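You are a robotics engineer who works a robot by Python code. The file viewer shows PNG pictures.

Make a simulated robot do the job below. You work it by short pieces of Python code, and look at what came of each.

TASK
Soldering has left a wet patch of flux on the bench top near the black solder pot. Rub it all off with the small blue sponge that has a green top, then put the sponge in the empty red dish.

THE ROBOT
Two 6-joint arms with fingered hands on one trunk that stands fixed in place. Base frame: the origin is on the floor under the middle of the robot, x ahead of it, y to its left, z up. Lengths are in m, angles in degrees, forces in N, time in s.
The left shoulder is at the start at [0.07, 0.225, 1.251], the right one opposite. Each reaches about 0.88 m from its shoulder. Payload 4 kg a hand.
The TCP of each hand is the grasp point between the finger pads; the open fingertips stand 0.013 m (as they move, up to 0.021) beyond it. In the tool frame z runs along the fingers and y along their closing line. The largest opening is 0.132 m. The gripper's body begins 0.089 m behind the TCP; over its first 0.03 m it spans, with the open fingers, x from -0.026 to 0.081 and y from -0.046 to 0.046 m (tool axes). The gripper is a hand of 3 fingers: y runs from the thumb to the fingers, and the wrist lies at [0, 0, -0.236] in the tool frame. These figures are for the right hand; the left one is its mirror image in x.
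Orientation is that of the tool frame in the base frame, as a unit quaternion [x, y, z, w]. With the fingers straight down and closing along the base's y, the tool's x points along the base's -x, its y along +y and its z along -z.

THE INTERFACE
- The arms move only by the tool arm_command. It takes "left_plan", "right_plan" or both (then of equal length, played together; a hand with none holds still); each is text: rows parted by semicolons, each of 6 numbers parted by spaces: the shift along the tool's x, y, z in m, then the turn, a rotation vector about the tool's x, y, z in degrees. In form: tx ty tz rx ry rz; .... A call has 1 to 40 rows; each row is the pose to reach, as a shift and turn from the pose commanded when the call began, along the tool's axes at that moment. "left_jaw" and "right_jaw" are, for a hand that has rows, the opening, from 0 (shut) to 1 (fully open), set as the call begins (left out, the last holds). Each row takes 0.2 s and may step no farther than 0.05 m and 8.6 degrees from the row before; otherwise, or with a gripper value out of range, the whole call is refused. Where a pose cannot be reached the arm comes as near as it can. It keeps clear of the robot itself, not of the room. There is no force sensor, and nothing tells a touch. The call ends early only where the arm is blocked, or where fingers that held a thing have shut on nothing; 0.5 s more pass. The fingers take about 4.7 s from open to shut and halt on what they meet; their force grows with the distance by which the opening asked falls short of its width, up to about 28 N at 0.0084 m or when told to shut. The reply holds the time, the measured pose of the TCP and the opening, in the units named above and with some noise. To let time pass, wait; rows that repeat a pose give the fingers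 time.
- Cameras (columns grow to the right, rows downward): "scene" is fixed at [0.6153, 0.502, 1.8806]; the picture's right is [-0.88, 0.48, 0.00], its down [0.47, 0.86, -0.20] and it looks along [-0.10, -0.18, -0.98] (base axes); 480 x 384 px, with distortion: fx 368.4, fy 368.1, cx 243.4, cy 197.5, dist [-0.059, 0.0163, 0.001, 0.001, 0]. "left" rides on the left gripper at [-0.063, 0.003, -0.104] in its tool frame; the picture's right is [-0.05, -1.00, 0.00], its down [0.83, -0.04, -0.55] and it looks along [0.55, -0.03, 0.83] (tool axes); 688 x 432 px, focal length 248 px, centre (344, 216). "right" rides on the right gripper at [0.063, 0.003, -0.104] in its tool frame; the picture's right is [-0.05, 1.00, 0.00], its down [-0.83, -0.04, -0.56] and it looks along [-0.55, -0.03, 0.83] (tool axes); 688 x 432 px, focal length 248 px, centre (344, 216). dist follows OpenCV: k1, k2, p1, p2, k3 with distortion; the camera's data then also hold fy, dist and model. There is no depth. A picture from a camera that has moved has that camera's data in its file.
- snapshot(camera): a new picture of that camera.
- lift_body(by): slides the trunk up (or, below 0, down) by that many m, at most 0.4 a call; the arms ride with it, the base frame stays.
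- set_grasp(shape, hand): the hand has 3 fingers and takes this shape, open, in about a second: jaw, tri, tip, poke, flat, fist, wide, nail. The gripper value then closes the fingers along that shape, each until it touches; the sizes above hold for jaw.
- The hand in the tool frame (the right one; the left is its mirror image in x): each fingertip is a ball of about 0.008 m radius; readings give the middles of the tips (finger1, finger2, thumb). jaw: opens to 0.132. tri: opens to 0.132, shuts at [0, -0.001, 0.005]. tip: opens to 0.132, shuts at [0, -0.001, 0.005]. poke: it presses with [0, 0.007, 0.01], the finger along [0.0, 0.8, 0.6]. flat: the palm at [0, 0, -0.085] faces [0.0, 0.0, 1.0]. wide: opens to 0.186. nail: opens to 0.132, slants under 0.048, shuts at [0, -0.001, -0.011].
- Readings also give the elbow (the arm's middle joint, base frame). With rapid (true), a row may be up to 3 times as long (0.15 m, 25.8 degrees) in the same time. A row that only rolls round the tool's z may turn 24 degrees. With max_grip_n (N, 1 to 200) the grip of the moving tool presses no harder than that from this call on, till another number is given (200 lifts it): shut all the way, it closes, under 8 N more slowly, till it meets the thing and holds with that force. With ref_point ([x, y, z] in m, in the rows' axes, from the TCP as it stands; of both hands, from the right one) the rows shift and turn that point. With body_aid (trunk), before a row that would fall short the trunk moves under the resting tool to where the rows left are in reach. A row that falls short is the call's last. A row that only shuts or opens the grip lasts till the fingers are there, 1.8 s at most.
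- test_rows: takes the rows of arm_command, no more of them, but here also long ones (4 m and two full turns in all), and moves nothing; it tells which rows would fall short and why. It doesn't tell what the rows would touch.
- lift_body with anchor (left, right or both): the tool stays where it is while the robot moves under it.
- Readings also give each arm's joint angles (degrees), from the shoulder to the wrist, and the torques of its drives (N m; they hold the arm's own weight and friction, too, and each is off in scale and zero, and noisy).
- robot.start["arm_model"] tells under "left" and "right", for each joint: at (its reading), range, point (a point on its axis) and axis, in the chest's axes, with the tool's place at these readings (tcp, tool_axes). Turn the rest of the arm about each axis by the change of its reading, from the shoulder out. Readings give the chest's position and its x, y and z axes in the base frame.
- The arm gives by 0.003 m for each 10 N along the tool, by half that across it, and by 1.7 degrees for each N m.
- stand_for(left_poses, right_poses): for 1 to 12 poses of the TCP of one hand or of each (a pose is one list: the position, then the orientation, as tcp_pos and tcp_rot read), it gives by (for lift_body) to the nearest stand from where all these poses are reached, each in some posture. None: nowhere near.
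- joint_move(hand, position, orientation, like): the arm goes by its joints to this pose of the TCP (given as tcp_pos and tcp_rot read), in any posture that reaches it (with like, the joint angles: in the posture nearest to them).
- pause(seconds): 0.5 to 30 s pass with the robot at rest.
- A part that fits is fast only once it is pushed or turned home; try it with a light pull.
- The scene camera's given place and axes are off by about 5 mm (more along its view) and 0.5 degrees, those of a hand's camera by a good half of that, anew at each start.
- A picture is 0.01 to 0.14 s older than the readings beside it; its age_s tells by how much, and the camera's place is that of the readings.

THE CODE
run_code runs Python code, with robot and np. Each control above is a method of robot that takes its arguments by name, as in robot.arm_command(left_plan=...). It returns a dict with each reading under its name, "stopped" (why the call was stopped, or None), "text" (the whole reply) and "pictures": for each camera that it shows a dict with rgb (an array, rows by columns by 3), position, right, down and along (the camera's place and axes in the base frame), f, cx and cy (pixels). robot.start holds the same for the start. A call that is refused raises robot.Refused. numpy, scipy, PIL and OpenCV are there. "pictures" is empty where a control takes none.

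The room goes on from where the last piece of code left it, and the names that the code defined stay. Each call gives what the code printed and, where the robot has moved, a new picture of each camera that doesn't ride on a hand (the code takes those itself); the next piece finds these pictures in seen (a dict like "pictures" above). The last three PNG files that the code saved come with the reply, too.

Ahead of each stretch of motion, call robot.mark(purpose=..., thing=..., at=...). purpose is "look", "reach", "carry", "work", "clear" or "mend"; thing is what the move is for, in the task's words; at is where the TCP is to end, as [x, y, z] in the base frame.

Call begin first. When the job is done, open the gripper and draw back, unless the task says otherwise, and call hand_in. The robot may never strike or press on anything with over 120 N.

Request:
begin()

```text
The code runs in /workdir/runs/start0.
clock: 0.0
left_tcp_pos: [0.6597, 0.2256, 1.0198]
left_tcp_rot: [0.0, 1.0, 0.0, -0.001]
left_width: 0.1317
left_shape: jaw
left_fingertips: [[-0.0117, 0.0732, 0.0045], [0.0123, 0.0738, 0.0058], [0.0007, -0.076, 0.0039]]
left_joint angles: [125.4, 0.0, 0.0, 67.6, 0.0, -56.8, 90.1]
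left_joint torques: [22.06, -1.07, -1.08, -5.99, 0.02, -0.13, 0.2]
left_elbow: [0.3523, 0.2271, 1.4148]
right_tcp_pos: [0.637, 0.0229, 1.2196]
right_tcp_rot: [0.003, 1.0, -0.009, -0.023]
right_width: 0.1317
right_shape: jaw
right_fingertips: [[0.0121, 0.074, 0.0045], [-0.013, 0.0741, 0.0056], [-0.0005, -0.0741, 0.0047]]
right_joint angles: [114.4, -23.2, 0.0, 5.0, 9.5, -109.1, -65.4]
right_joint torques: [17.36, 2.54, -1.31, -8.11, -0.1, -0.11, -0.02]
right_elbow: [0.3546, -0.0977, 1.3463]
trunk travel left (down, up): [-0.784, 0.056]
chest position: [0.0234, -0.0001, 1.2507]
chest axes: [[0.9998, 0.0002, -0.0194], [-0.0002, 1.0, 0.0], [0.0194, 0.0, 0.9998]]
at 0 s; pictures: scene
```

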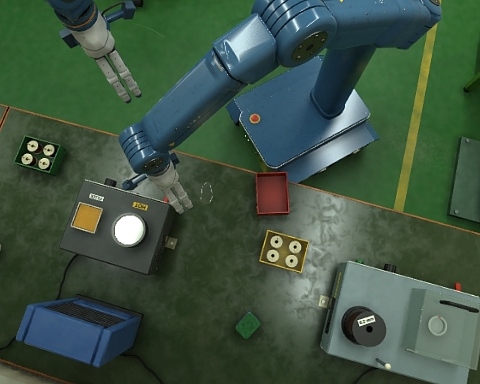

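```python
from PIL import Image
import cv2
print(robot.start.keys())
print(robot.start['text'])
print(robot.start['arm_model'])
P=robot.start['pictures']
for k,v in P.items(): print(k,{a:b for a,b in v.items() if a!='rgb'})
def save(im,name,s=1,box=None):
    I=Image.fromarray(im)
    if box: I=I.crop(box)
    I=I.resize((int(I.width*s),int(I.height*s)),Image.BICUBIC); I.save(name)
sc0=P['scene']
save(sc0['rgb'],'s.png',3)
L0=robot.snapshot(camera='left'); R0=robot.snapshot(camera='right')
print(L0['text'])
save(L0['pictures']['left']['rgb'],'l.png',2); save(R0['pictures']['right']['rgb'],'r.png',2)
```

```text
dict_keys(['stopped', 'text', 'clock', 'left_tcp_pos', 'left_tcp_rot', 'left_width', 'left_shape', 'left_fingertips', 'left_joint angles', 'left_joint torques', 'left_elbow', 'right_tcp_pos', 'right_tcp_rot', 'right_width', 'right_shape', 'right_fingertips', 'right_joint angles', 'right_joint torques', 'right_elbow', 'trunk travel left (down, up)', 'chest position', 'chest axes', 'pictures', 'arm_model'])
clock: 0.0
left_tcp_pos: [0.6597, 0.2256, 1.0198]
left_tcp_rot: [0.0, 1.0, 0.0, -0.001]
left_width: 0.1317
left_shape: jaw
left_fingertips: [[-0.0117, 0.0732, 0.0045], [0.0123, 0.0738, 0.0058], [0.0007, -0.076, 0.0039]]
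left_joint angles: [125.4, 0.0, 0.0, 67.6, 0.0, -56.8, 90.1]
left_joint torques: [22.06, -1.07, -1.08, -5.99, 0.02, -0.13, 0.2]
left_elbow: [0.3523, 0.2271, 1.4148]
right_tcp_pos: [0.637, 0.0229, 1.2196]
right_tcp_rot: [0.003, 1.0, -0.009, -0.023]
right_width: 0.1317
right_shape: jaw
right_fingertips: [[0.0121, 0.074, 0.0045], [-0.013, 0.0741, 0.0056], [-0.0005, -0.0741, 0.0047]]
right_joint angles: [114.4, -23.2, 0.0, 5.0, 9.5, -109.1, -65.4]
right_joint torques: [17.36, 2.54, -1.31, -8.11, -0.1, -0.11, -0.02]
right_elbow: [0.3546, -0.0977, 1.3463]
trunk travel left (down, up): [-0.784, 0.056]
chest position: [0.0234, -0.0001, 1.2507]
chest axes: [[0.9998, 0.0002, -0.0194], [-0.0002, 1.0, 0.0], [0.0194, 0.0, 0.9998]]
{'left': {'at': [125.36, -0.01, 0.0, 67.56, -0.04, -56.77, 90.06], 'range': [[-66.0, 170.0], [-23.0, 147.0], [0.0, 0.0], [2.0, 144.0], [-164.0, 164.0], [-115.0, 115.0], [-172.0, 172.0]], 'point': [[0.0457, 0.155, 0.0013], [0.0457, 0.225, 0.0013], [0.1235, 0.225, 0.0589], [0.3229, 0.2249, 0.169], [0.4254, 0.2249, 0.1422], [0.6103, 0.2249, 0.0308], [0.6123, 0.2249, -0.0242]], 'axis': [[0.0, -1.0, 0.0], [-0.5945, 0.0, 0.8041], [0.0, 0.0, 0.0], [0.0001, 1.0, 0.0001], [-0.8564, 0.0001, 0.5163], [-0.0005, -1.0, -0.0007], [-0.0374, -0.0007, 0.9993]], 'slides': [False, False, False, False, False, False, False], 'tcp': [0.6191, 0.2251, -0.2054], 'tool_axes': [[-0.9993, -0.0005, -0.0374], [-0.0005, 1.0, 0.0007], [0.0374, 0.0007, -0.9993]]}, 'right': {'at': [114.38, -23.15, 0.0, 4.97, 9.53, -109.14, -65.37], 'range': [[-66.0, 170.0], [-23.0, 147.0], [0.0, 0.0], [2.0, 144.0], [-164.0, 164.0], [-115.0, 115.0], [-172.0, 172.0]], 'point': [[0.0457, -0.155, 0.0013], [0.0457, -0.225, 0.0013], [0.126, -0.187, 0.0396], [0.3263, -0.0982, 0.1019], [0.4034, -0.0574, 0.162], [0.5899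, 0.0272, 0.2303], [0.5896, 0.0262, 0.1753]], 'axis': [[0.0, -1.0, 0.0], [0.4305, 0.0, -0.9026], [0.0, 0.0, 0.0], [-0.3549, 0.9195, -0.1692], [0.8641, 0.3917, 0.3161], [0.409, -0.9124, 0.0124], [-0.0063, -0.0164, -0.9998]], 'slides': [False, False, False, False, False, False, False], 'tcp': [0.5884, 0.0233, -0.006], 'tool_axes': [[-0.9999, 0.0086, 0.0061], [0.0085, 0.9998, -0.0165], [-0.0063, -0.0164, -0.9998]]}}
scene {'position': array([0.6153, 0.502 , 1.8806]), 'right': array([-0.8766,  0.4813,  0.    ]), 'down': array([ 0.4715,  0.8587, -0.2007]), 'along': array([-0.0966, -0.1759, -0.9797]), 'f': 368.4, 'cx': 243.4, 'cy': 197.5, 'fy': 368.1, 'dist': array([-0.059 ,  0.0163,  0.001 ,  0.001 ,  0.    ]), 'model': 'radial', 'age_s': 0.114}
right {'position': array([0.5778, 0.0289, 1.3275]), 'right': array([ 0.0585,  0.9981, -0.0186]), 'down': array([ 0.8544, -0.0405,  0.5179]), 'along': array([ 0.5162, -0.0462, -0.8552]), 'f': 247.7, 'cx': 344.0, 'cy': 216.0, 'age_s': 0.044}
left {'position': array([0.7223, 0.2275, 1.1244]), 'right': array([ 0.0536, -0.9985, -0.0025]), 'down': array([-0.8293, -0.046 ,  0.5569]), 'along': array([-0.5562, -0.0279, -0.8306]), 'f': 247.7, 'cx': 344.0, 'cy': 216.0, 'age_s': 0.047}
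taken
at 0 s; pictures: s.png, l.png, r.png
```

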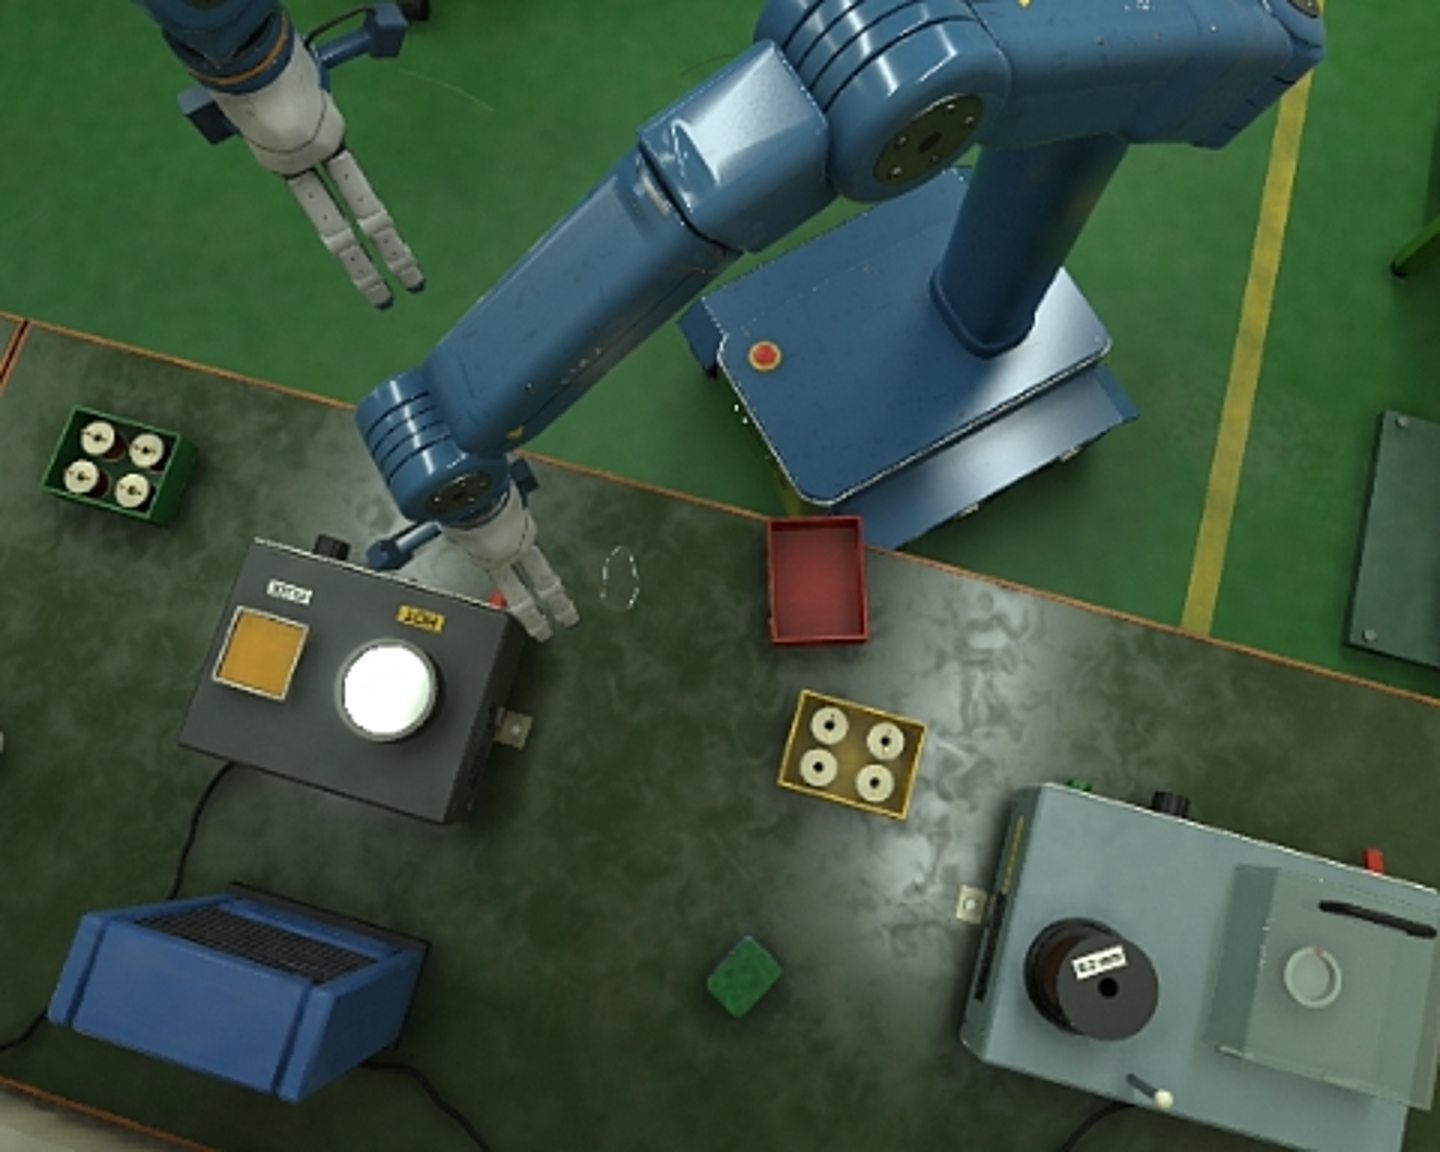

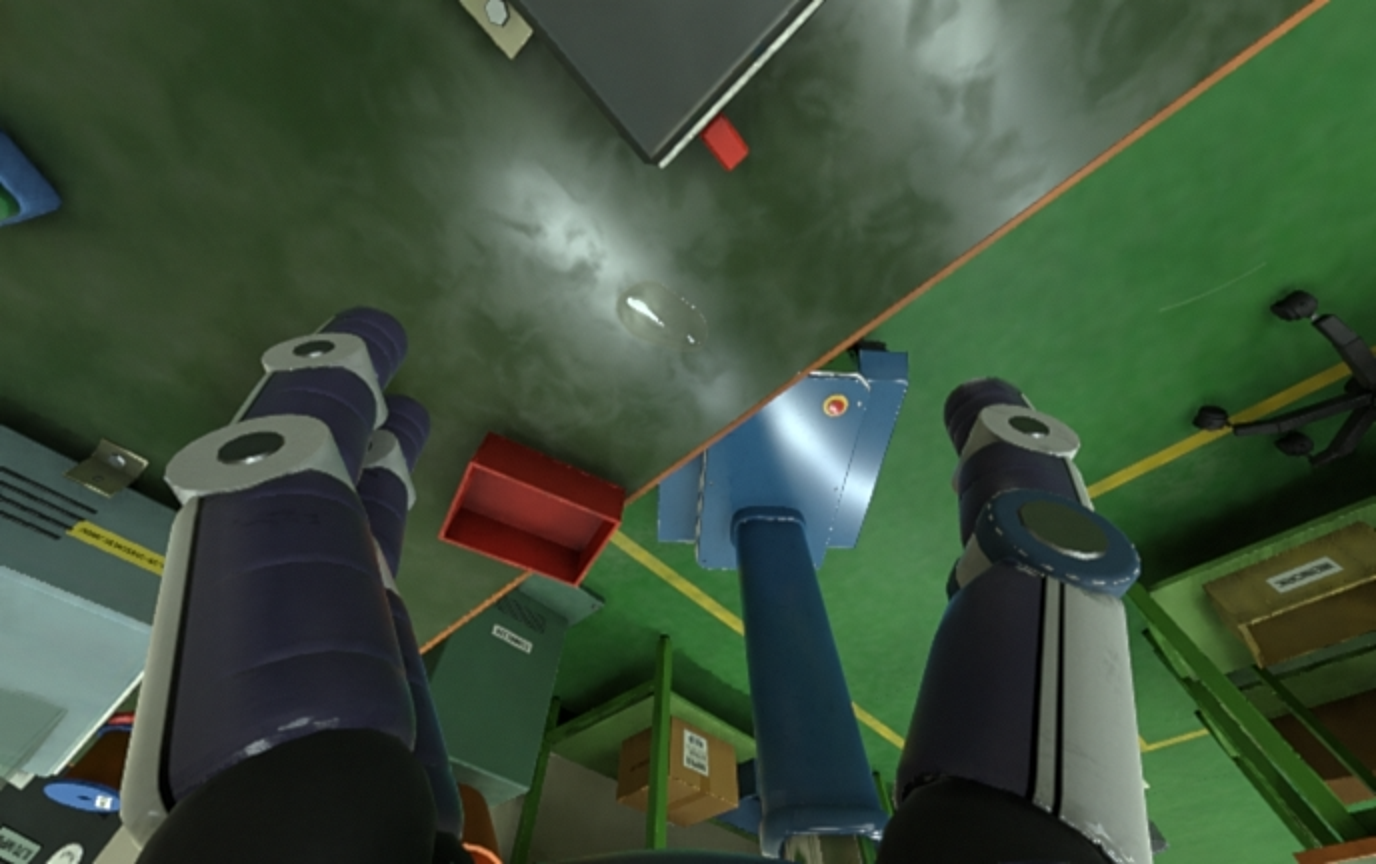

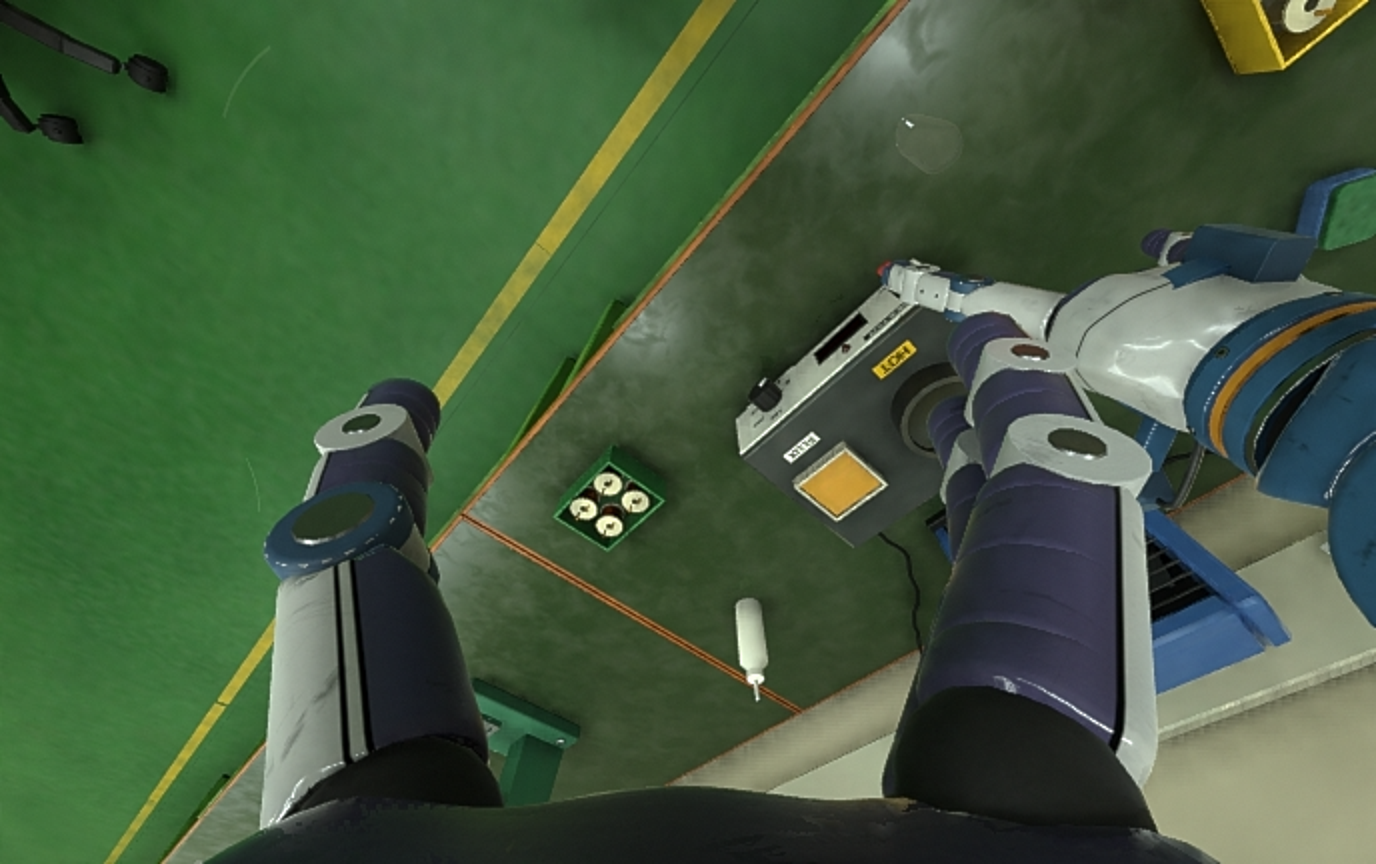

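```python
l0=L0['pictures']['left']; r0=R0['pictures']['right']
def grid(im,box,s,name,step=10):
    from PIL import ImageDraw
    I=Image.fromarray(im).crop(box); I=I.resize((I.width*s,I.height*s),Image.BICUBIC)
    d=ImageDraw.Draw(I)
    for x in range((box[0]//step+1)*step,box[2],step):
        X=(x-box[0]+.5)*s; d.line([X,0,X,8],fill='yellow'); d.text((X+2,8),str(x),fill='yellow')
    for y in range((box[1]//step+1)*step,box[3],step):
        Y=(y-box[1]+.5)*s; d.line([0,Y,8,Y],fill='yellow'); d.text((10,Y-4),str(y),fill='yellow')
    I.save(name)
ims=[robot.snapshot(camera='scene')['pictures']['scene']['rgb'].astype(float) for i in range(6)]
scm=np.mean(ims,0).astype(np.uint8)
grid(scm,(220,295,280,355),16,'a.png')
grid(scm,(180,160,300,230),10,'b.png')
grid(r0['rgb'],(420,0,688,160),5,'c.png',20)
```

```text
at 0 s; pictures: a.png, b.png, c.png
```

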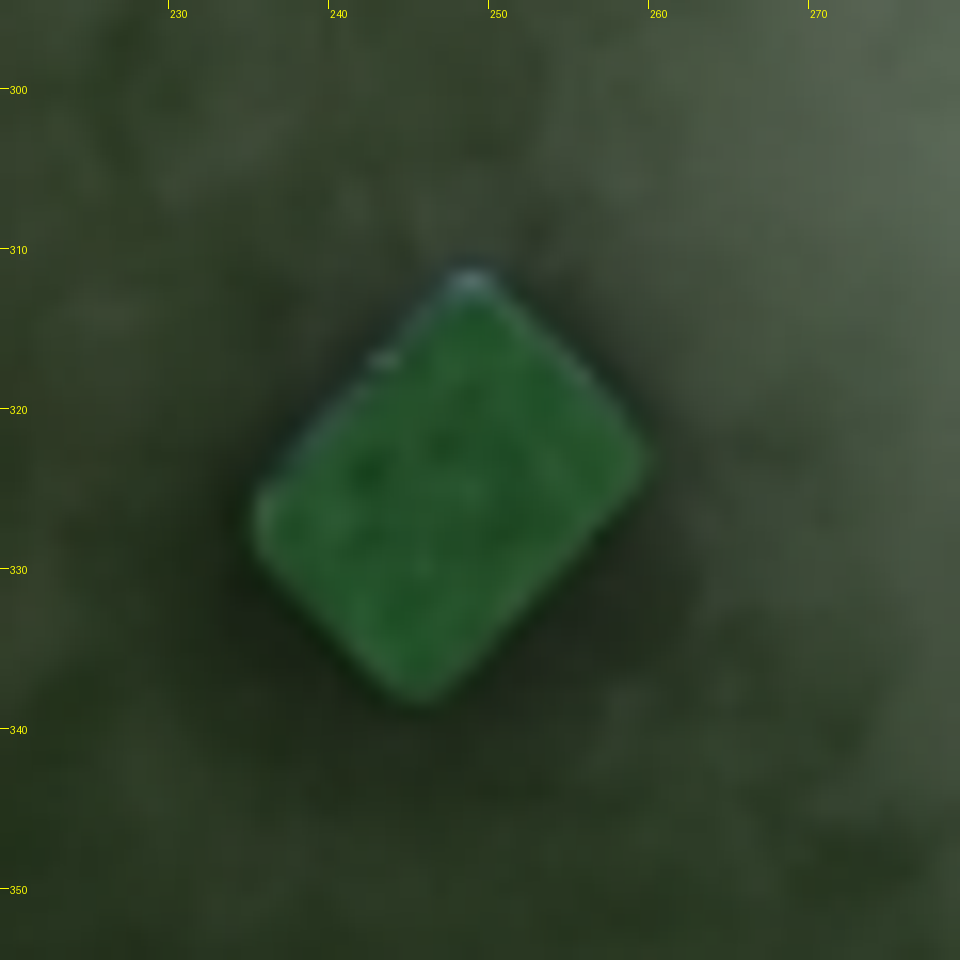

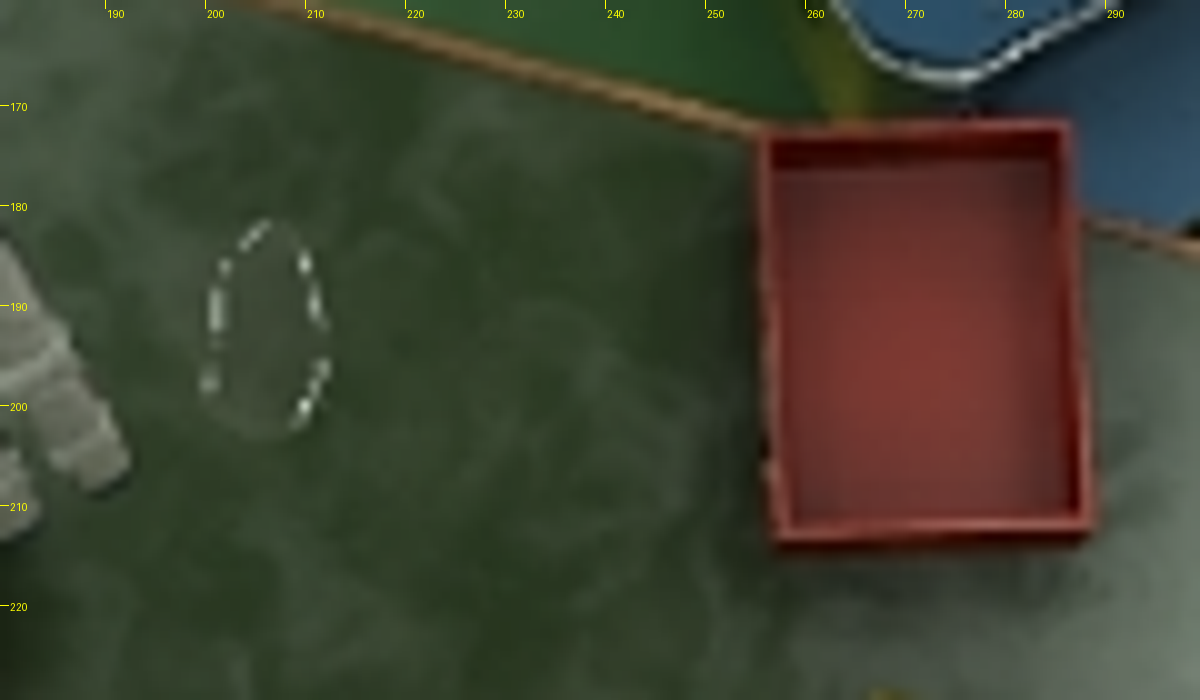

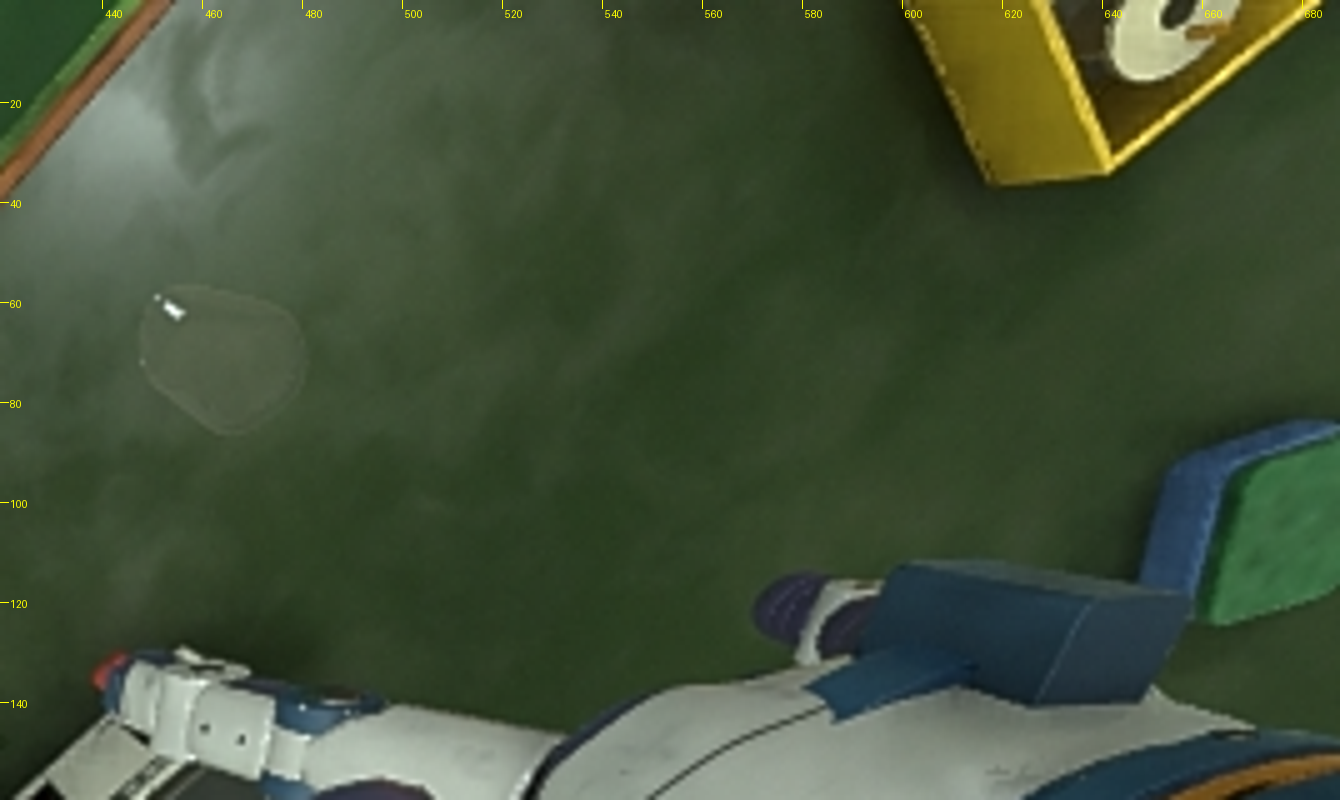

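```python
def ray(c,u,v):
    if 'dist' in c:
        K=np.array([[c['f'],0,c['cx']],[0,c['fy'],c['cy']],[0,0,1]])
        x,y=cv2.undistortPoints(np.array([[[u,v]]],float),K,np.array(c['dist']))[0,0]
    else: x,y=(u-c['cx'])/c['f'],(v-c['cy'])/c['f']
    d=x*np.array(c['right'])+y*np.array(c['down'])+np.array(c['along'])
    return np.array(c['position']),d/np.linalg.norm(d)
def onz(c,u,v,z):
    o,d=ray(c,u,v); return o+d*(z-o[2])/d[2]
def tri(*obs):
    A=np.zeros((3,3));b=np.zeros(3);rs=[ray(*o) for o in obs]
    for o,d in rs:
        M=np.eye(3)-np.outer(d,d);A+=M;b+=M@o
    p=np.linalg.solve(A,b)
    return p,[round(float(np.linalg.norm(np.cross(p-o,d))),4) for o,d in rs]
def proj(c,p):
    q=np.array(p)-c['position']; x,y,z=q@c['right'],q@c['down'],q@c['along']; x/=z;y/=z
    if 'dist' in c:
        k1,k2,p1,p2,k3=c['dist']; r=x*x+y*y; m=1+k1*r+k2*r*r
        x,y=x*m+2*p1*x*y+p2*(r+2*x*x),y*m+p1*(r+2*y*y)+2*p2*x*y
        return np.array([c['cx']+c['f']*x,c['cy']+c['fy']*y])
    return np.array([c['cx']+c['f']*x,c['cy']+c['f']*y])
np.set_printoptions(precision=4,suppress=True)
print('patch',tri((sc0,206,192.5),(l0,331,158),(r0,464,71)))
grid(l0['rgb'],(200,0,440,310),4,'a.png',20)
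grid(l0['rgb'],(0,40,120,280),5,'b.png',20)
grid(scm,(140,170,340,330),6,'c.png',10)
```

```text
patch (array([0.5986, 0.2393, 0.7963]), [0.0013, 0.0008, 0.0008])
at 0 s; pictures: a.png, b.png, c.png
```

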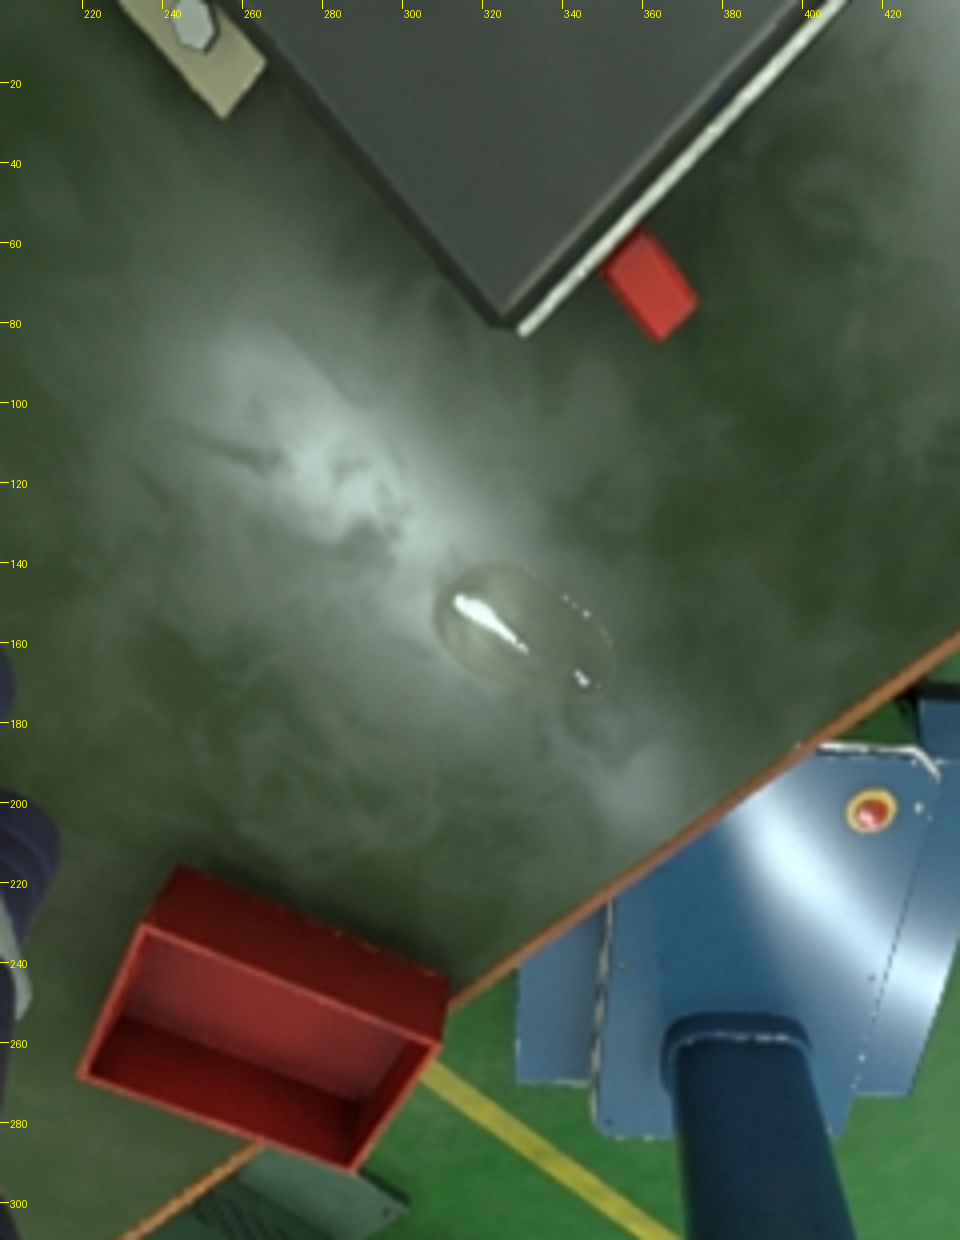

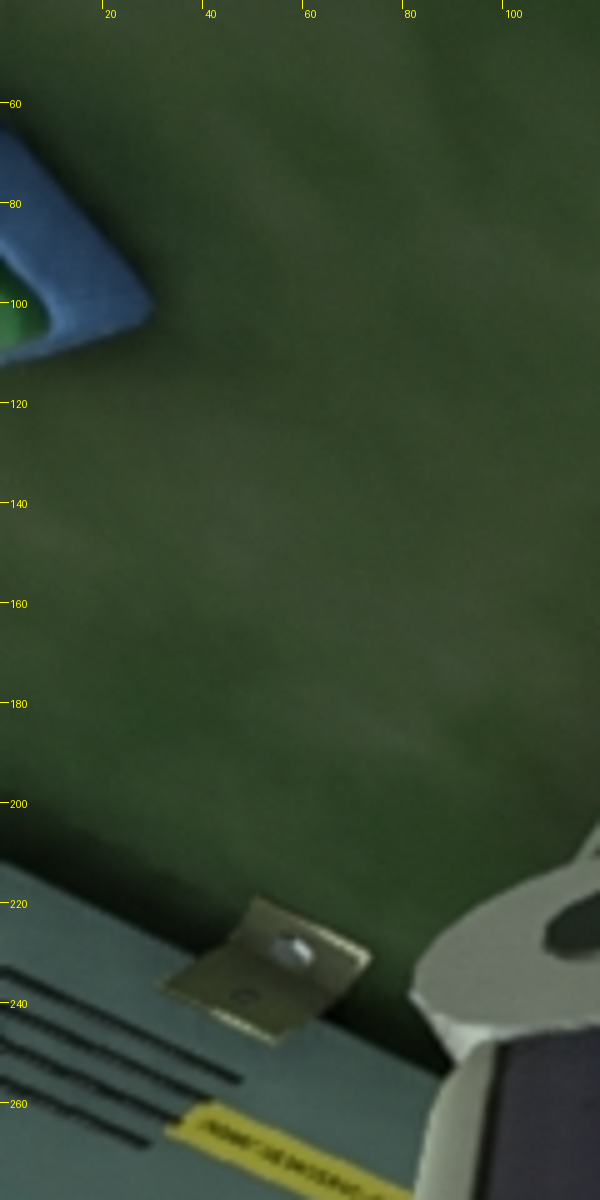

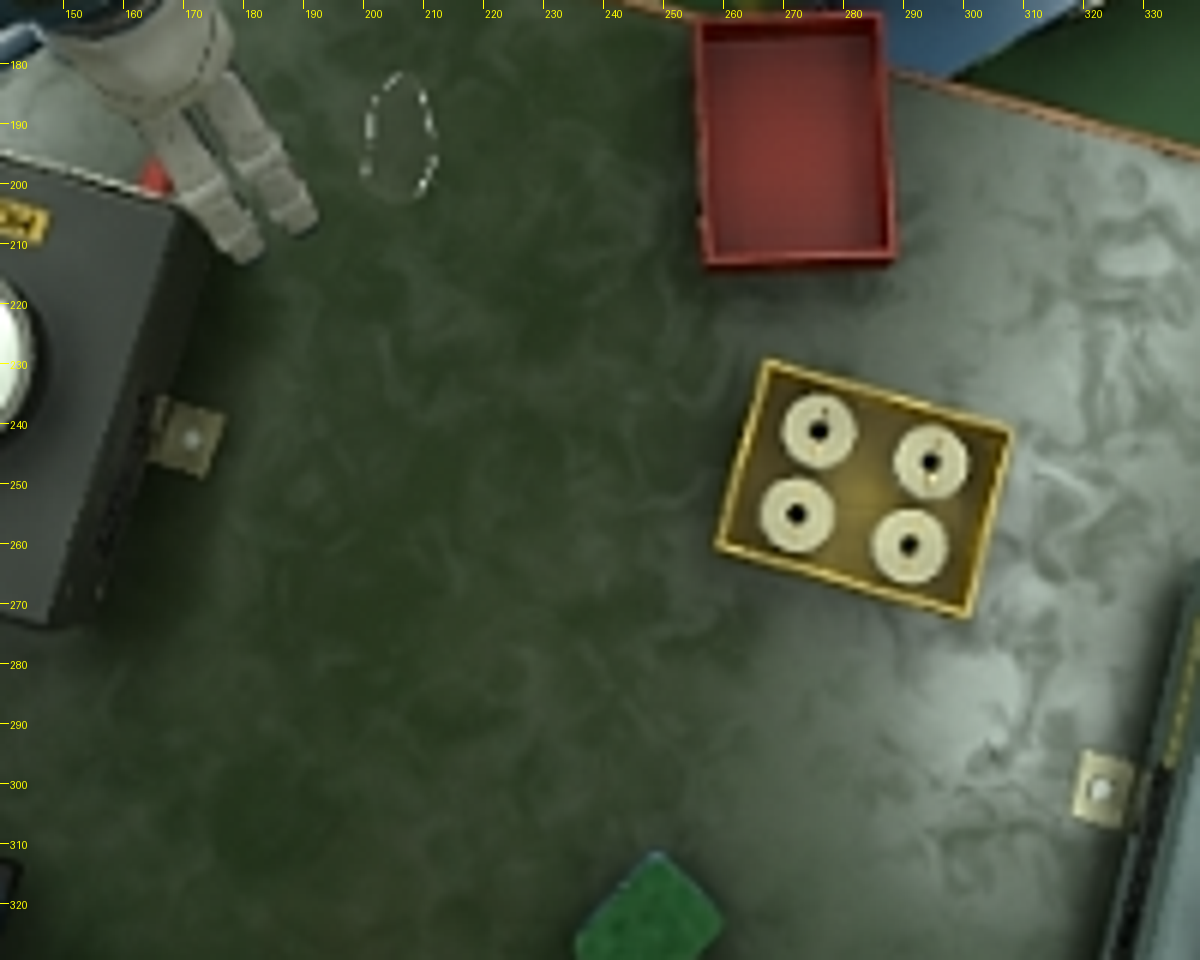

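```python
print('bolt1',tri((sc0,171.5,242.5),(l0,248,5)))
print('bolt2',tri((sc0,323,301),(l0,58,229.5)))
print('brk',tri((sc0,177,238.5),(l0,255,29)))
for n,a,b in [('d1',(257.3,213),(235,230.5)),('d2',(255.3,172.7),(309.5,260)),('d3',(286.5,171.5),(288,292.5)),('d4',(289,212.3),(218.5,268.5))]:
    print(n,tri((sc0,*a),(l0,*b)))
print('dish bottom',tri((sc0,257,214.5),(l0,244,215)))
print('pot corner',tri((sc0,168.5,203.5),(l0,325,80)))
print('yellow top',tri((sc0,258.7,260.7),(r0,641.5,34)))
print('switch',tri((sc0,165,198),(l0,368,79)))
print('sponge corner',tri((sc0,249,313),(l0,8,105),(r0,667,93)))
print('sponge corner2',tri((sc0,235.5,327),(r0,662,124)))
for z in (0.825,0.83):
    cs=[onz(sc0,u,v,z) for u,v in [(249.2,311),(261.3,323),(245.5,340),(233.7,328)]]
    print(np.array(cs),np.mean(cs,0),[np.linalg.norm(cs[i]-cs[i-1]) for i in range(4)],[np.degrees(np.arctan2(*(cs[i]-cs[i-1])[1::-1])) for i in range(4)])
Z=0.797
print('patch outline')
for u,v in [(308,152),(313,143),(323,140),(335,144),(347,153),(353,164),(351,173),(343,175),(329,173),(317,168),(310,160)]: print(onz(l0,u,v,Z))
print()
for u,v in [(451,58),(459,57),(470,59),(478,63),(481,72),(477,81),(466,86.5),(457,82),(448,73),(447,65)]: print(onz(r0,u,v,Z))
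print('edge',onz(sc0,206,159.5,Z),onz(sc0,254,172,Z),onz(l0,312,250,Z),onz(l0,439,158,Z))
print('sp bottom',onz(l0,30,101,Z),onz(r0,654,92,Z))
```

```text
bolt1 (array([0.7558, 0.3253, 0.8049]), [0.0018, 0.0018])
bolt2 (array([0.4552, 0.6802, 0.8029]), [0.0003, 0.0003])
brk (array([0.7369, 0.322 , 0.8022]), [0.0016, 0.0016])
d1 (array([0.4992, 0.3735, 0.8407]), [0.0007, 0.0007])
d2 (array([0.4467, 0.2673, 0.841 ]), [0.0001, 0.0001])
d3 (array([0.3642, 0.3073, 0.8385]), [0.0001, 0.0001])
d4 (array([0.4187, 0.4154, 0.8395]), [0.0005, 0.0005])
dish bottom (array([0.4987, 0.373 , 0.8012]), [0.0005, 0.0005])
pot corner (array([0.7033, 0.2427, 0.9033]), [0.0016, 0.0016])
yellow top (array([0.5616, 0.4934, 0.8332]), [0.0, 0.0])
switch (array([0.7056, 0.2087, 0.8604]), [0.0063, 0.0063])
sponge corner (array([0.6527, 0.6049, 0.8191]), [0.0023, 0.004, 0.0037])
sponge corner2 (array([0.7064, 0.6205, 0.8206]), [0.001, 0.001])
[[0.6514 0.6009 0.825 ]
 [0.6378 0.645  0.825 ]
 [0.6975 0.6633 0.825 ]
 [0.7106 0.6201 0.825 ]] [0.6743 0.6323 0.825 ] [np.float64(0.06223828128108552), np.float64(0.046103342403574304), np.float64(0.06248336832137461), np.float64(0.045178486409827086)] [np.float64(-162.061029020815), np.float64(107.22780080110329), np.float64(17.08745920470896), np.float64(-73.08886493449322)]
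[[0.6513 0.6005 0.83  ]
 [0.6377 0.6443 0.83  ]
 [0.6971 0.6626 0.83  ]
 [0.7102 0.6196 0.83  ]] [0.6741 0.6317 0.83  ] [np.float64(0.061943480782406656), np.float64(0.04588496734482301), np.float64(0.06218740693296334), np.float64(0.044964492063437174)] [np.float64(-162.06102902081506), np.float64(107.22780080110323), np.float64(17.08745920470884), np.float64(-73.08886493449317)]
patch outline
[0.6048 0.2709 0.797 ]
[0.6174 0.2639 0.797 ]
[0.6221 0.2507 0.797 ]
[0.6177 0.2347 0.797 ]
[0.6063 0.218  0.797 ]
[0.591  0.2087 0.797 ]
[0.5773 0.2105 0.797 ]
[0.5736 0.2217 0.797 ]
[0.5756 0.2418 0.797 ]
[0.5823 0.2589 0.797 ]
[0.5935 0.2684 0.797 ]

[0.5762 0.2115 0.797 ]
[0.5755 0.2254 0.797 ]
[0.5798 0.2456 0.797 ]
[0.5868 0.2611 0.797 ]
[0.6014 0.2696 0.797 ]
[0.6157 0.2655 0.797 ]
[0.6238 0.247  0.797 ]
[0.6152 0.2288 0.797 ]
[0.5995 0.2098 0.797 ]
[0.5867 0.206  0.797 ]
edge [0.5518 0.1476 0.797 ] [0.4419 0.2534 0.797 ] [0.4283 0.2687 0.797 ] [0.6061 0.0913 0.797 ]
sp bottom [0.6502 0.6071 0.797 ] [0.6532 0.5993 0.797 ]
at 0 s; pictures: none, as the robot has not moved
```

```python
from scipy.spatial.transform import Rotation as Rot, Slerp
Rd=Rot.from_quat([0,1,0,0])
def ori(yaw,tilt): return Rot.from_euler('z',yaw,degrees=True)*Rot.from_euler('y',-tilt,degrees=True)*Rd
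print(ori(17.5,28).as_matrix())
def pose(p,R): return [float(x) for x in list(p)+list(R.as_quat())]
for t in (0,15,20,23,25,27,30,35):
    a=robot.stand_for(left_poses=[pose([0.674,0.632,0.82],ori(17.5,t))])
    b=robot.stand_for(left_poses=[pose([0.674,0.632,0.82],ori(17.5,t)),pose([0.674,0.632,0.90],ori(17.5,t)),pose([0.575,0.195,0.82],ori(-26,t)),pose([0.62,0.285,0.82],ori(-26,t)),pose([0.432,0.341,0.82],ori(-26,t)),pose([0.432,0.341,0.92],ori(-26,t))])
    print(t,a['text'],'|',b['text'])
```

```text
[[-0.8421 -0.3007  0.4477]
 [-0.2655  0.9537  0.1412]
 [-0.4695  0.     -0.8829]]
0 by: None | by: None
15 by: None | by: None
20 by: None | by: None
23 by: None | by: None
25 by: None | by: None
27 by: None | by: None
30 by: None | by: None
35 by: -0.2 | by: None
at 0 s; pictures: scene
```

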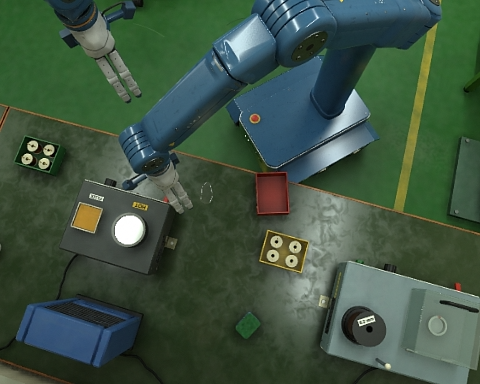

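```python
cur_p=np.array([0.66,0.2253,1.02]); cur_R=Rd
def rows_of(poses,p0=None,R0=None):
    p0=cur_p if p0 is None else p0; R0=cur_R if R0 is None else R0
    out=[]
    for p,R in poses:
        t=R0.inv().apply(np.array(p)-p0); r=(R0.inv()*R).as_rotvec(degrees=True)
        out.append(' '.join(f'{x:.5f}' for x in t)+' '+' '.join(f'{x:.3f}' for x in r))
    return '; '.join(out)
for t in (20,24,27,30,33):
    for z in (1.0,1.04):
        r=robot.test_rows(left_plan=rows_of([([0.674,0.632,z],ori(17.5,t))]))
        print(t,z,r['text'])
for t in (31,32,33,34,35,38):
    print(t,[robot.stand_for(left_poses=[pose(p,ori(y,t))])['text'] for p,y in [([0.674,0.632,0.82],17.5),([0.575,0.195,0.82],-26),([0.62,0.285,0.82],-26),([0.432,0.341,0.82],-26),([0.432,0.341,0.92],-26)]])
```

```text
20 1.0 left hand would fall short: row 1 (row 1: the arm is stretched; short by 0.013 m and 1.0 degrees; no clear posture reaches the last pose from here; it does with the tool turned by [25.0, -14.0, 7.0] degrees about the base axes; with body_aid the robot looks for a place from which the rows are in reach)
left fingertips at the last pose, as now bent (base frame): [[0.662, 0.706, 1.001], [0.64, 0.699, 0.992], [0.696, 0.561, 0.997]]
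20 1.04 left hand would fall short: row 1 (row 1: the arm is stretched; short by 0.011 m and 1.0 degrees; no clear posture reaches the last pose from here; it does with the tool turned by [5.0, -14.0, 0.0] degrees about the base axes; with body_aid the robot looks for a place from which the rows are in reach)
left fingertips at the last pose, as now bent (base frame): [[0.662, 0.706, 1.041], [0.64, 0.699, 1.032], [0.695, 0.561, 1.037]]
24 1.0 every row is in reach
left fingertips at the last pose, as now bent (base frame): [[0.662, 0.706, 1.001], [0.641, 0.7, 0.992], [0.696, 0.561, 0.998]]
24 1.04 every row is in reach
left fingertips at the last pose, as now bent (base frame): [[0.662, 0.706, 1.041], [0.641, 0.7, 1.032], [0.696, 0.561, 1.038]]
27 1.0 every row is in reach
left fingertips at the last pose, as now bent (base frame): [[0.662, 0.706, 1.002], [0.641, 0.7, 0.991], [0.696, 0.561, 0.998]]
27 1.04 every row is in reach
left fingertips at the last pose, as now bent (base frame): [[0.662, 0.706, 1.042], [0.641, 0.7, 1.031], [0.696, 0.561, 1.038]]
30 1.0 every row is in reach
left fingertips at the last pose, as now bent (base frame): [[0.662, 0.706, 1.003], [0.642, 0.7, 0.991], [0.696, 0.561, 0.998]]
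30 1.04 every row is in reach
left fingertips at the last pose, as now bent (base frame): [[0.661, 0.706, 1.043], [0.642, 0.7, 1.031], [0.696, 0.561, 1.038]]
33 1.0 every row is in reach
left fingertips at the last pose, as now bent (base frame): [[0.662, 0.706, 1.004], [0.642, 0.7, 0.99], [0.696, 0.561, 0.998]]
33 1.04 every row is in reach
left fingertips at the last pose, as now bent (base frame): [[0.661, 0.706, 1.044], [0.642, 0.7, 1.03], [0.696, 0.561, 1.038]]
31 ['by: None', 'by: 0.0', 'by: 0.0', 'by: 0.0', 'by: None']
32 ['by: -0.2', 'by: 0.0', 'by: 0.0', 'by: 0.0', 'by: None']
33 ['by: -0.2', 'by: 0.0', 'by: 0.0', 'by: 0.0', 'by: None']
34 ['by: -0.2', 'by: 0.0', 'by: 0.0', 'by: 0.0', 'by: None']
35 ['by: -0.2', 'by: 0.0', 'by: 0.0', 'by: 0.0', 'by: None']
38 ['by: -0.2', 'by: 0.0', 'by: 0.0', 'by: 0.0', 'by: None']
at 0 s; pictures: scene
```

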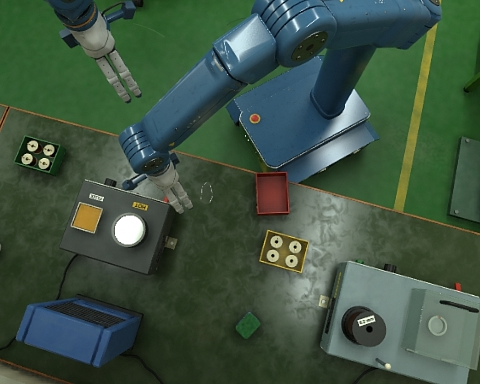

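```python
from scipy.optimize import least_squares
M=robot.start['arm_model']['left']
def fk_c(q):
    p=np.array(M['tcp']);R=Rot.from_matrix(np.array(M['tool_axes']).T); el=np.array(M['point'][3])
    for i in range(6,-1,-1):
        if i==2: continue
        r=Rot.from_rotvec(np.array(M['axis'][i])*np.radians(q[i]-M['at'][i])); c=np.array(M['point'][i])
        p=c+r.apply(p-c);R=r*R
        if i<3: el=c+r.apply(el-c)
    return p,R,el
# chest transform fitted so that the model gives the measured TCP
pc,Rc,_=fk_c(M['at']); Rch=Rd*Rc.inv(); pch=np.array([0.6597,0.2256,1.0198])-Rch.apply(pc); print(pch,Rch.as_rotvec(degrees=True))
def ik(p,R,dz=0,q0=None):
    q0=np.array(M['at'] if q0 is None else q0,float); idx=[0,1,3,4,5,6]
    def f(x):
        q=q0.copy();q[idx]=x;a,b,_=fk_c(q)
        return np.r_[(pch+[0,0,dz]+Rch.apply(a)-p)*5,((Rch*b)*R.inv()).as_rotvec()]
    s=least_squares(f,q0[idx]);q=q0.copy();q[idx]=s.x
    return q.round(1),round(float(np.linalg.norm(s.fun)),4),(pch+[0,0,dz]+Rch.apply(fk_c(q)[2])).round(3)
T=26
for dz in (0,-0.1,-0.15,-0.2):
    print('dz',dz)
    for p,y in [([0.674,0.632,0.82],17.5),([0.6,0.24,0.82],-26),([0.432,0.341,0.82],-26),([0.432,0.341,0.88],-26),([0.432,0.341,0.93],-26)]:
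        r=robot.test_rows(left_plan=rows_of([(np.array(p)-[0,0,dz],ori(y,T))]))
        print(p,ik(np.array(p),ori(y,T),dz),r['text'].split('\n')[0][:200])
```

```text
[0.0486 0.001  1.2484] [-0.0401  2.1434 -0.0286]
dz 0
[0.674, 0.632, 0.82] (array([  73.3,   35.6,    0. ,   10.7, -154.7,   41.1,  239.9]), 0.0138, array([0.335, 0.413, 1.139])) left hand would fall short: row 1 (row 1: the arm is stretched; short by 0.043 m and 3.0 degrees; the last pose is in reach with the trunk moved by -0.1 m; with body_aid the robot looks for a place fr
[0.6, 0.24, 0.82] (array([112. ,  11. ,   0. ,  97. , -56.9,  13.6, 111.3]), 0.0, array([0.401, 0.287, 1.333])) every row is in reach
[0.432, 0.341, 0.82] (array([125.2,  63.2,   0. , 121.9,  13.8,  17.8,  -8.4]), 0.0, array([0.232, 0.514, 1.305])) left hand would fall short: row 1 (row 1: the arm can't take that pose from this posture; short by 0.112 m and 12.0 degrees; another posture of the arm reaches the last pose; with body_aid the robot l
[0.432, 0.341, 0.88] (array([ 149.6,   90. ,    0. ,  127.8, -121. ,  -43. ,  112.6]), 0.052, array([0.12 , 0.549, 1.232])) every row is in reach
[0.432, 0.341, 0.93] (array([ 160.3,   90. ,    0. ,  130.7, -112.7,  -54.5,  110.7]), 0.1214, array([0.123, 0.549, 1.237])) left hand would fall short: row 1 (row 1: the arm can't take that pose from this posture; short by 0.013 m and 2.0 degrees; the last pose is in reach with the trunk moved by 0.05 m; with body_aid the 
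dz -0.1
[0.674, 0.632, 0.82] (array([103.5,  40.2,   0. ,  41. ,   3.8, -34.5,  63.7]), 0.0, array([0.342, 0.434, 1.171])) every row is in reach
[0.6, 0.24, 0.82] (array([128.7,  13.1,   0. , 106.2, -89.2,   7.6, 142.7]), 0.0, array([0.361, 0.299, 1.316])) every row is in reach
[0.432, 0.341, 0.82] (array([ 158.1,   90. ,    0. ,  130.2, -114.4,  -52.3,  111.1]), 0.1103, array([0.122, 0.549, 1.136])) left hand would fall short: row 1 (row 1: the arm can't take that pose from this posture; short by 0.012 m and 2.0 degrees; the last pose is in reach with the trunk moved by 0.05 m; with body_aid the 
[0.432, 0.341, 0.88] (array([ 171.3,   90. ,    0. ,  132.3, -104.4,  -64.7,  109.3]), 0.1589, array([0.124, 0.549, 1.142])) left hand would fall short: row 1 (row 1: joint 1 at its end (1 is at the shoulder); short by 0.021 m and 3.0 degrees; no clear posture reaches the last pose from here; it does with the tool turned by
[0.432, 0.341, 0.93] (array([182.3,  90. ,   0. , 132.7, -96.4, -73.3, 108.1]), 0.1687, array([0.125, 0.549, 1.148])) left hand would fall short: row 1 (row 1: joint 1 at its end (1 is at the shoulder); short by 0.03 m and 4.0 degrees; no clear posture reaches the last pose from here; it does with the tool turned by 
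dz -0.15
[0.674, 0.632, 0.82] (array([112.5,  41.5,   0. ,  45.7,  -5.7, -36.8,  68.8]), 0.0, array([0.33 , 0.44 , 1.158])) every row is in reach
[0.6, 0.24, 0.82] (array([136.6,  13.9,   0. , 108.7,  48. ,  -7.6,   5.7]), 0.0, array([0.335, 0.303, 1.301])) every row is in reach
[0.432, 0.341, 0.82] (array([ 169.1,   90. ,    0. ,  132.1, -106. ,  -62.8,  109.6]), 0.1537, array([0.124, 0.549, 1.091])) left hand would fall short: row 1 (row 1: the arm can't take that pose from this posture; short by 0.021 m and 3.0 degrees; no clear posture reaches the last pose from here; it does with the tool turn
[0.432, 0.341, 0.88] (array([182.3,  90. ,   0. , 132.7, -96.4, -73.3, 108.1]), 0.1687, array([0.125, 0.549, 1.098])) left hand would fall short: row 1 (row 1: joint 1 at its end (1 is at the shoulder); short by 0.03 m and 4.0 degrees; no clear posture reaches the last pose from here; it does with the tool turned by 
[0.432, 0.341, 0.93] (array([192.8,  90. ,   0. , 131.9, -88.9, -80.5, 106.9]), 0.1537, array([0.124, 0.549, 1.103])) left hand would fall short: row 1 (row 1: joint 1 at its end (1 is at the shoulder); short by 0.045 m and 6.0 degrees; no clear posture reaches the last pose from here; it does with the tool turned by
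dz -0.2
[0.674, 0.632, 0.82] (array([119.7,  42.2,   0. ,  47.6, -12.6, -40.7,  72.8]), 0.0, array([0.319, 0.442, 1.136])) every row is in reach
[0.6, 0.24, 0.82] (array([144.1,  14.2,   0. , 109.8,  19.2, -11.8,  35.1]), 0.0, array([0.306, 0.305, 1.28 ])) every row is in reach
[0.432, 0.341, 0.82] (array([180.1,  90.1,   0. , 132.7, -97.9, -71.7, 108.3]), 0.1688, array([0.125, 0.549, 1.047])) left hand would fall short: row 1 (row 1: joint 1 at its end (1 is at the shoulder); short by 0.028 m and 4.0 degrees; no clear posture reaches the last pose from here; it does with the tool turned by
[0.432, 0.341, 0.88] (array([192.8,  90. ,   0. , 131.9, -88.9, -80.5, 106.9]), 0.1537, array([0.124, 0.549, 1.053])) left hand would fall short: row 1 (row 1: joint 1 at its end (1 is at the shoulder); short by 0.045 m and 6.0 degrees; no clear posture reaches the last pose from here; it does with the tool turned by
[0.432, 0.341, 0.93] (array([202.7,  90. ,   0. , 130.3, -82.4, -86.4, 105.8]), 0.1157, array([0.123, 0.549, 1.058])) left hand would fall short: row 1 (row 1: joint 1 at its end (1 is at the shoulder); short by 0.063 m and 8.0 degrees; no clear posture reaches the last pose from here; it does with the tool turned by
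at 0 s; pictures: scene
```

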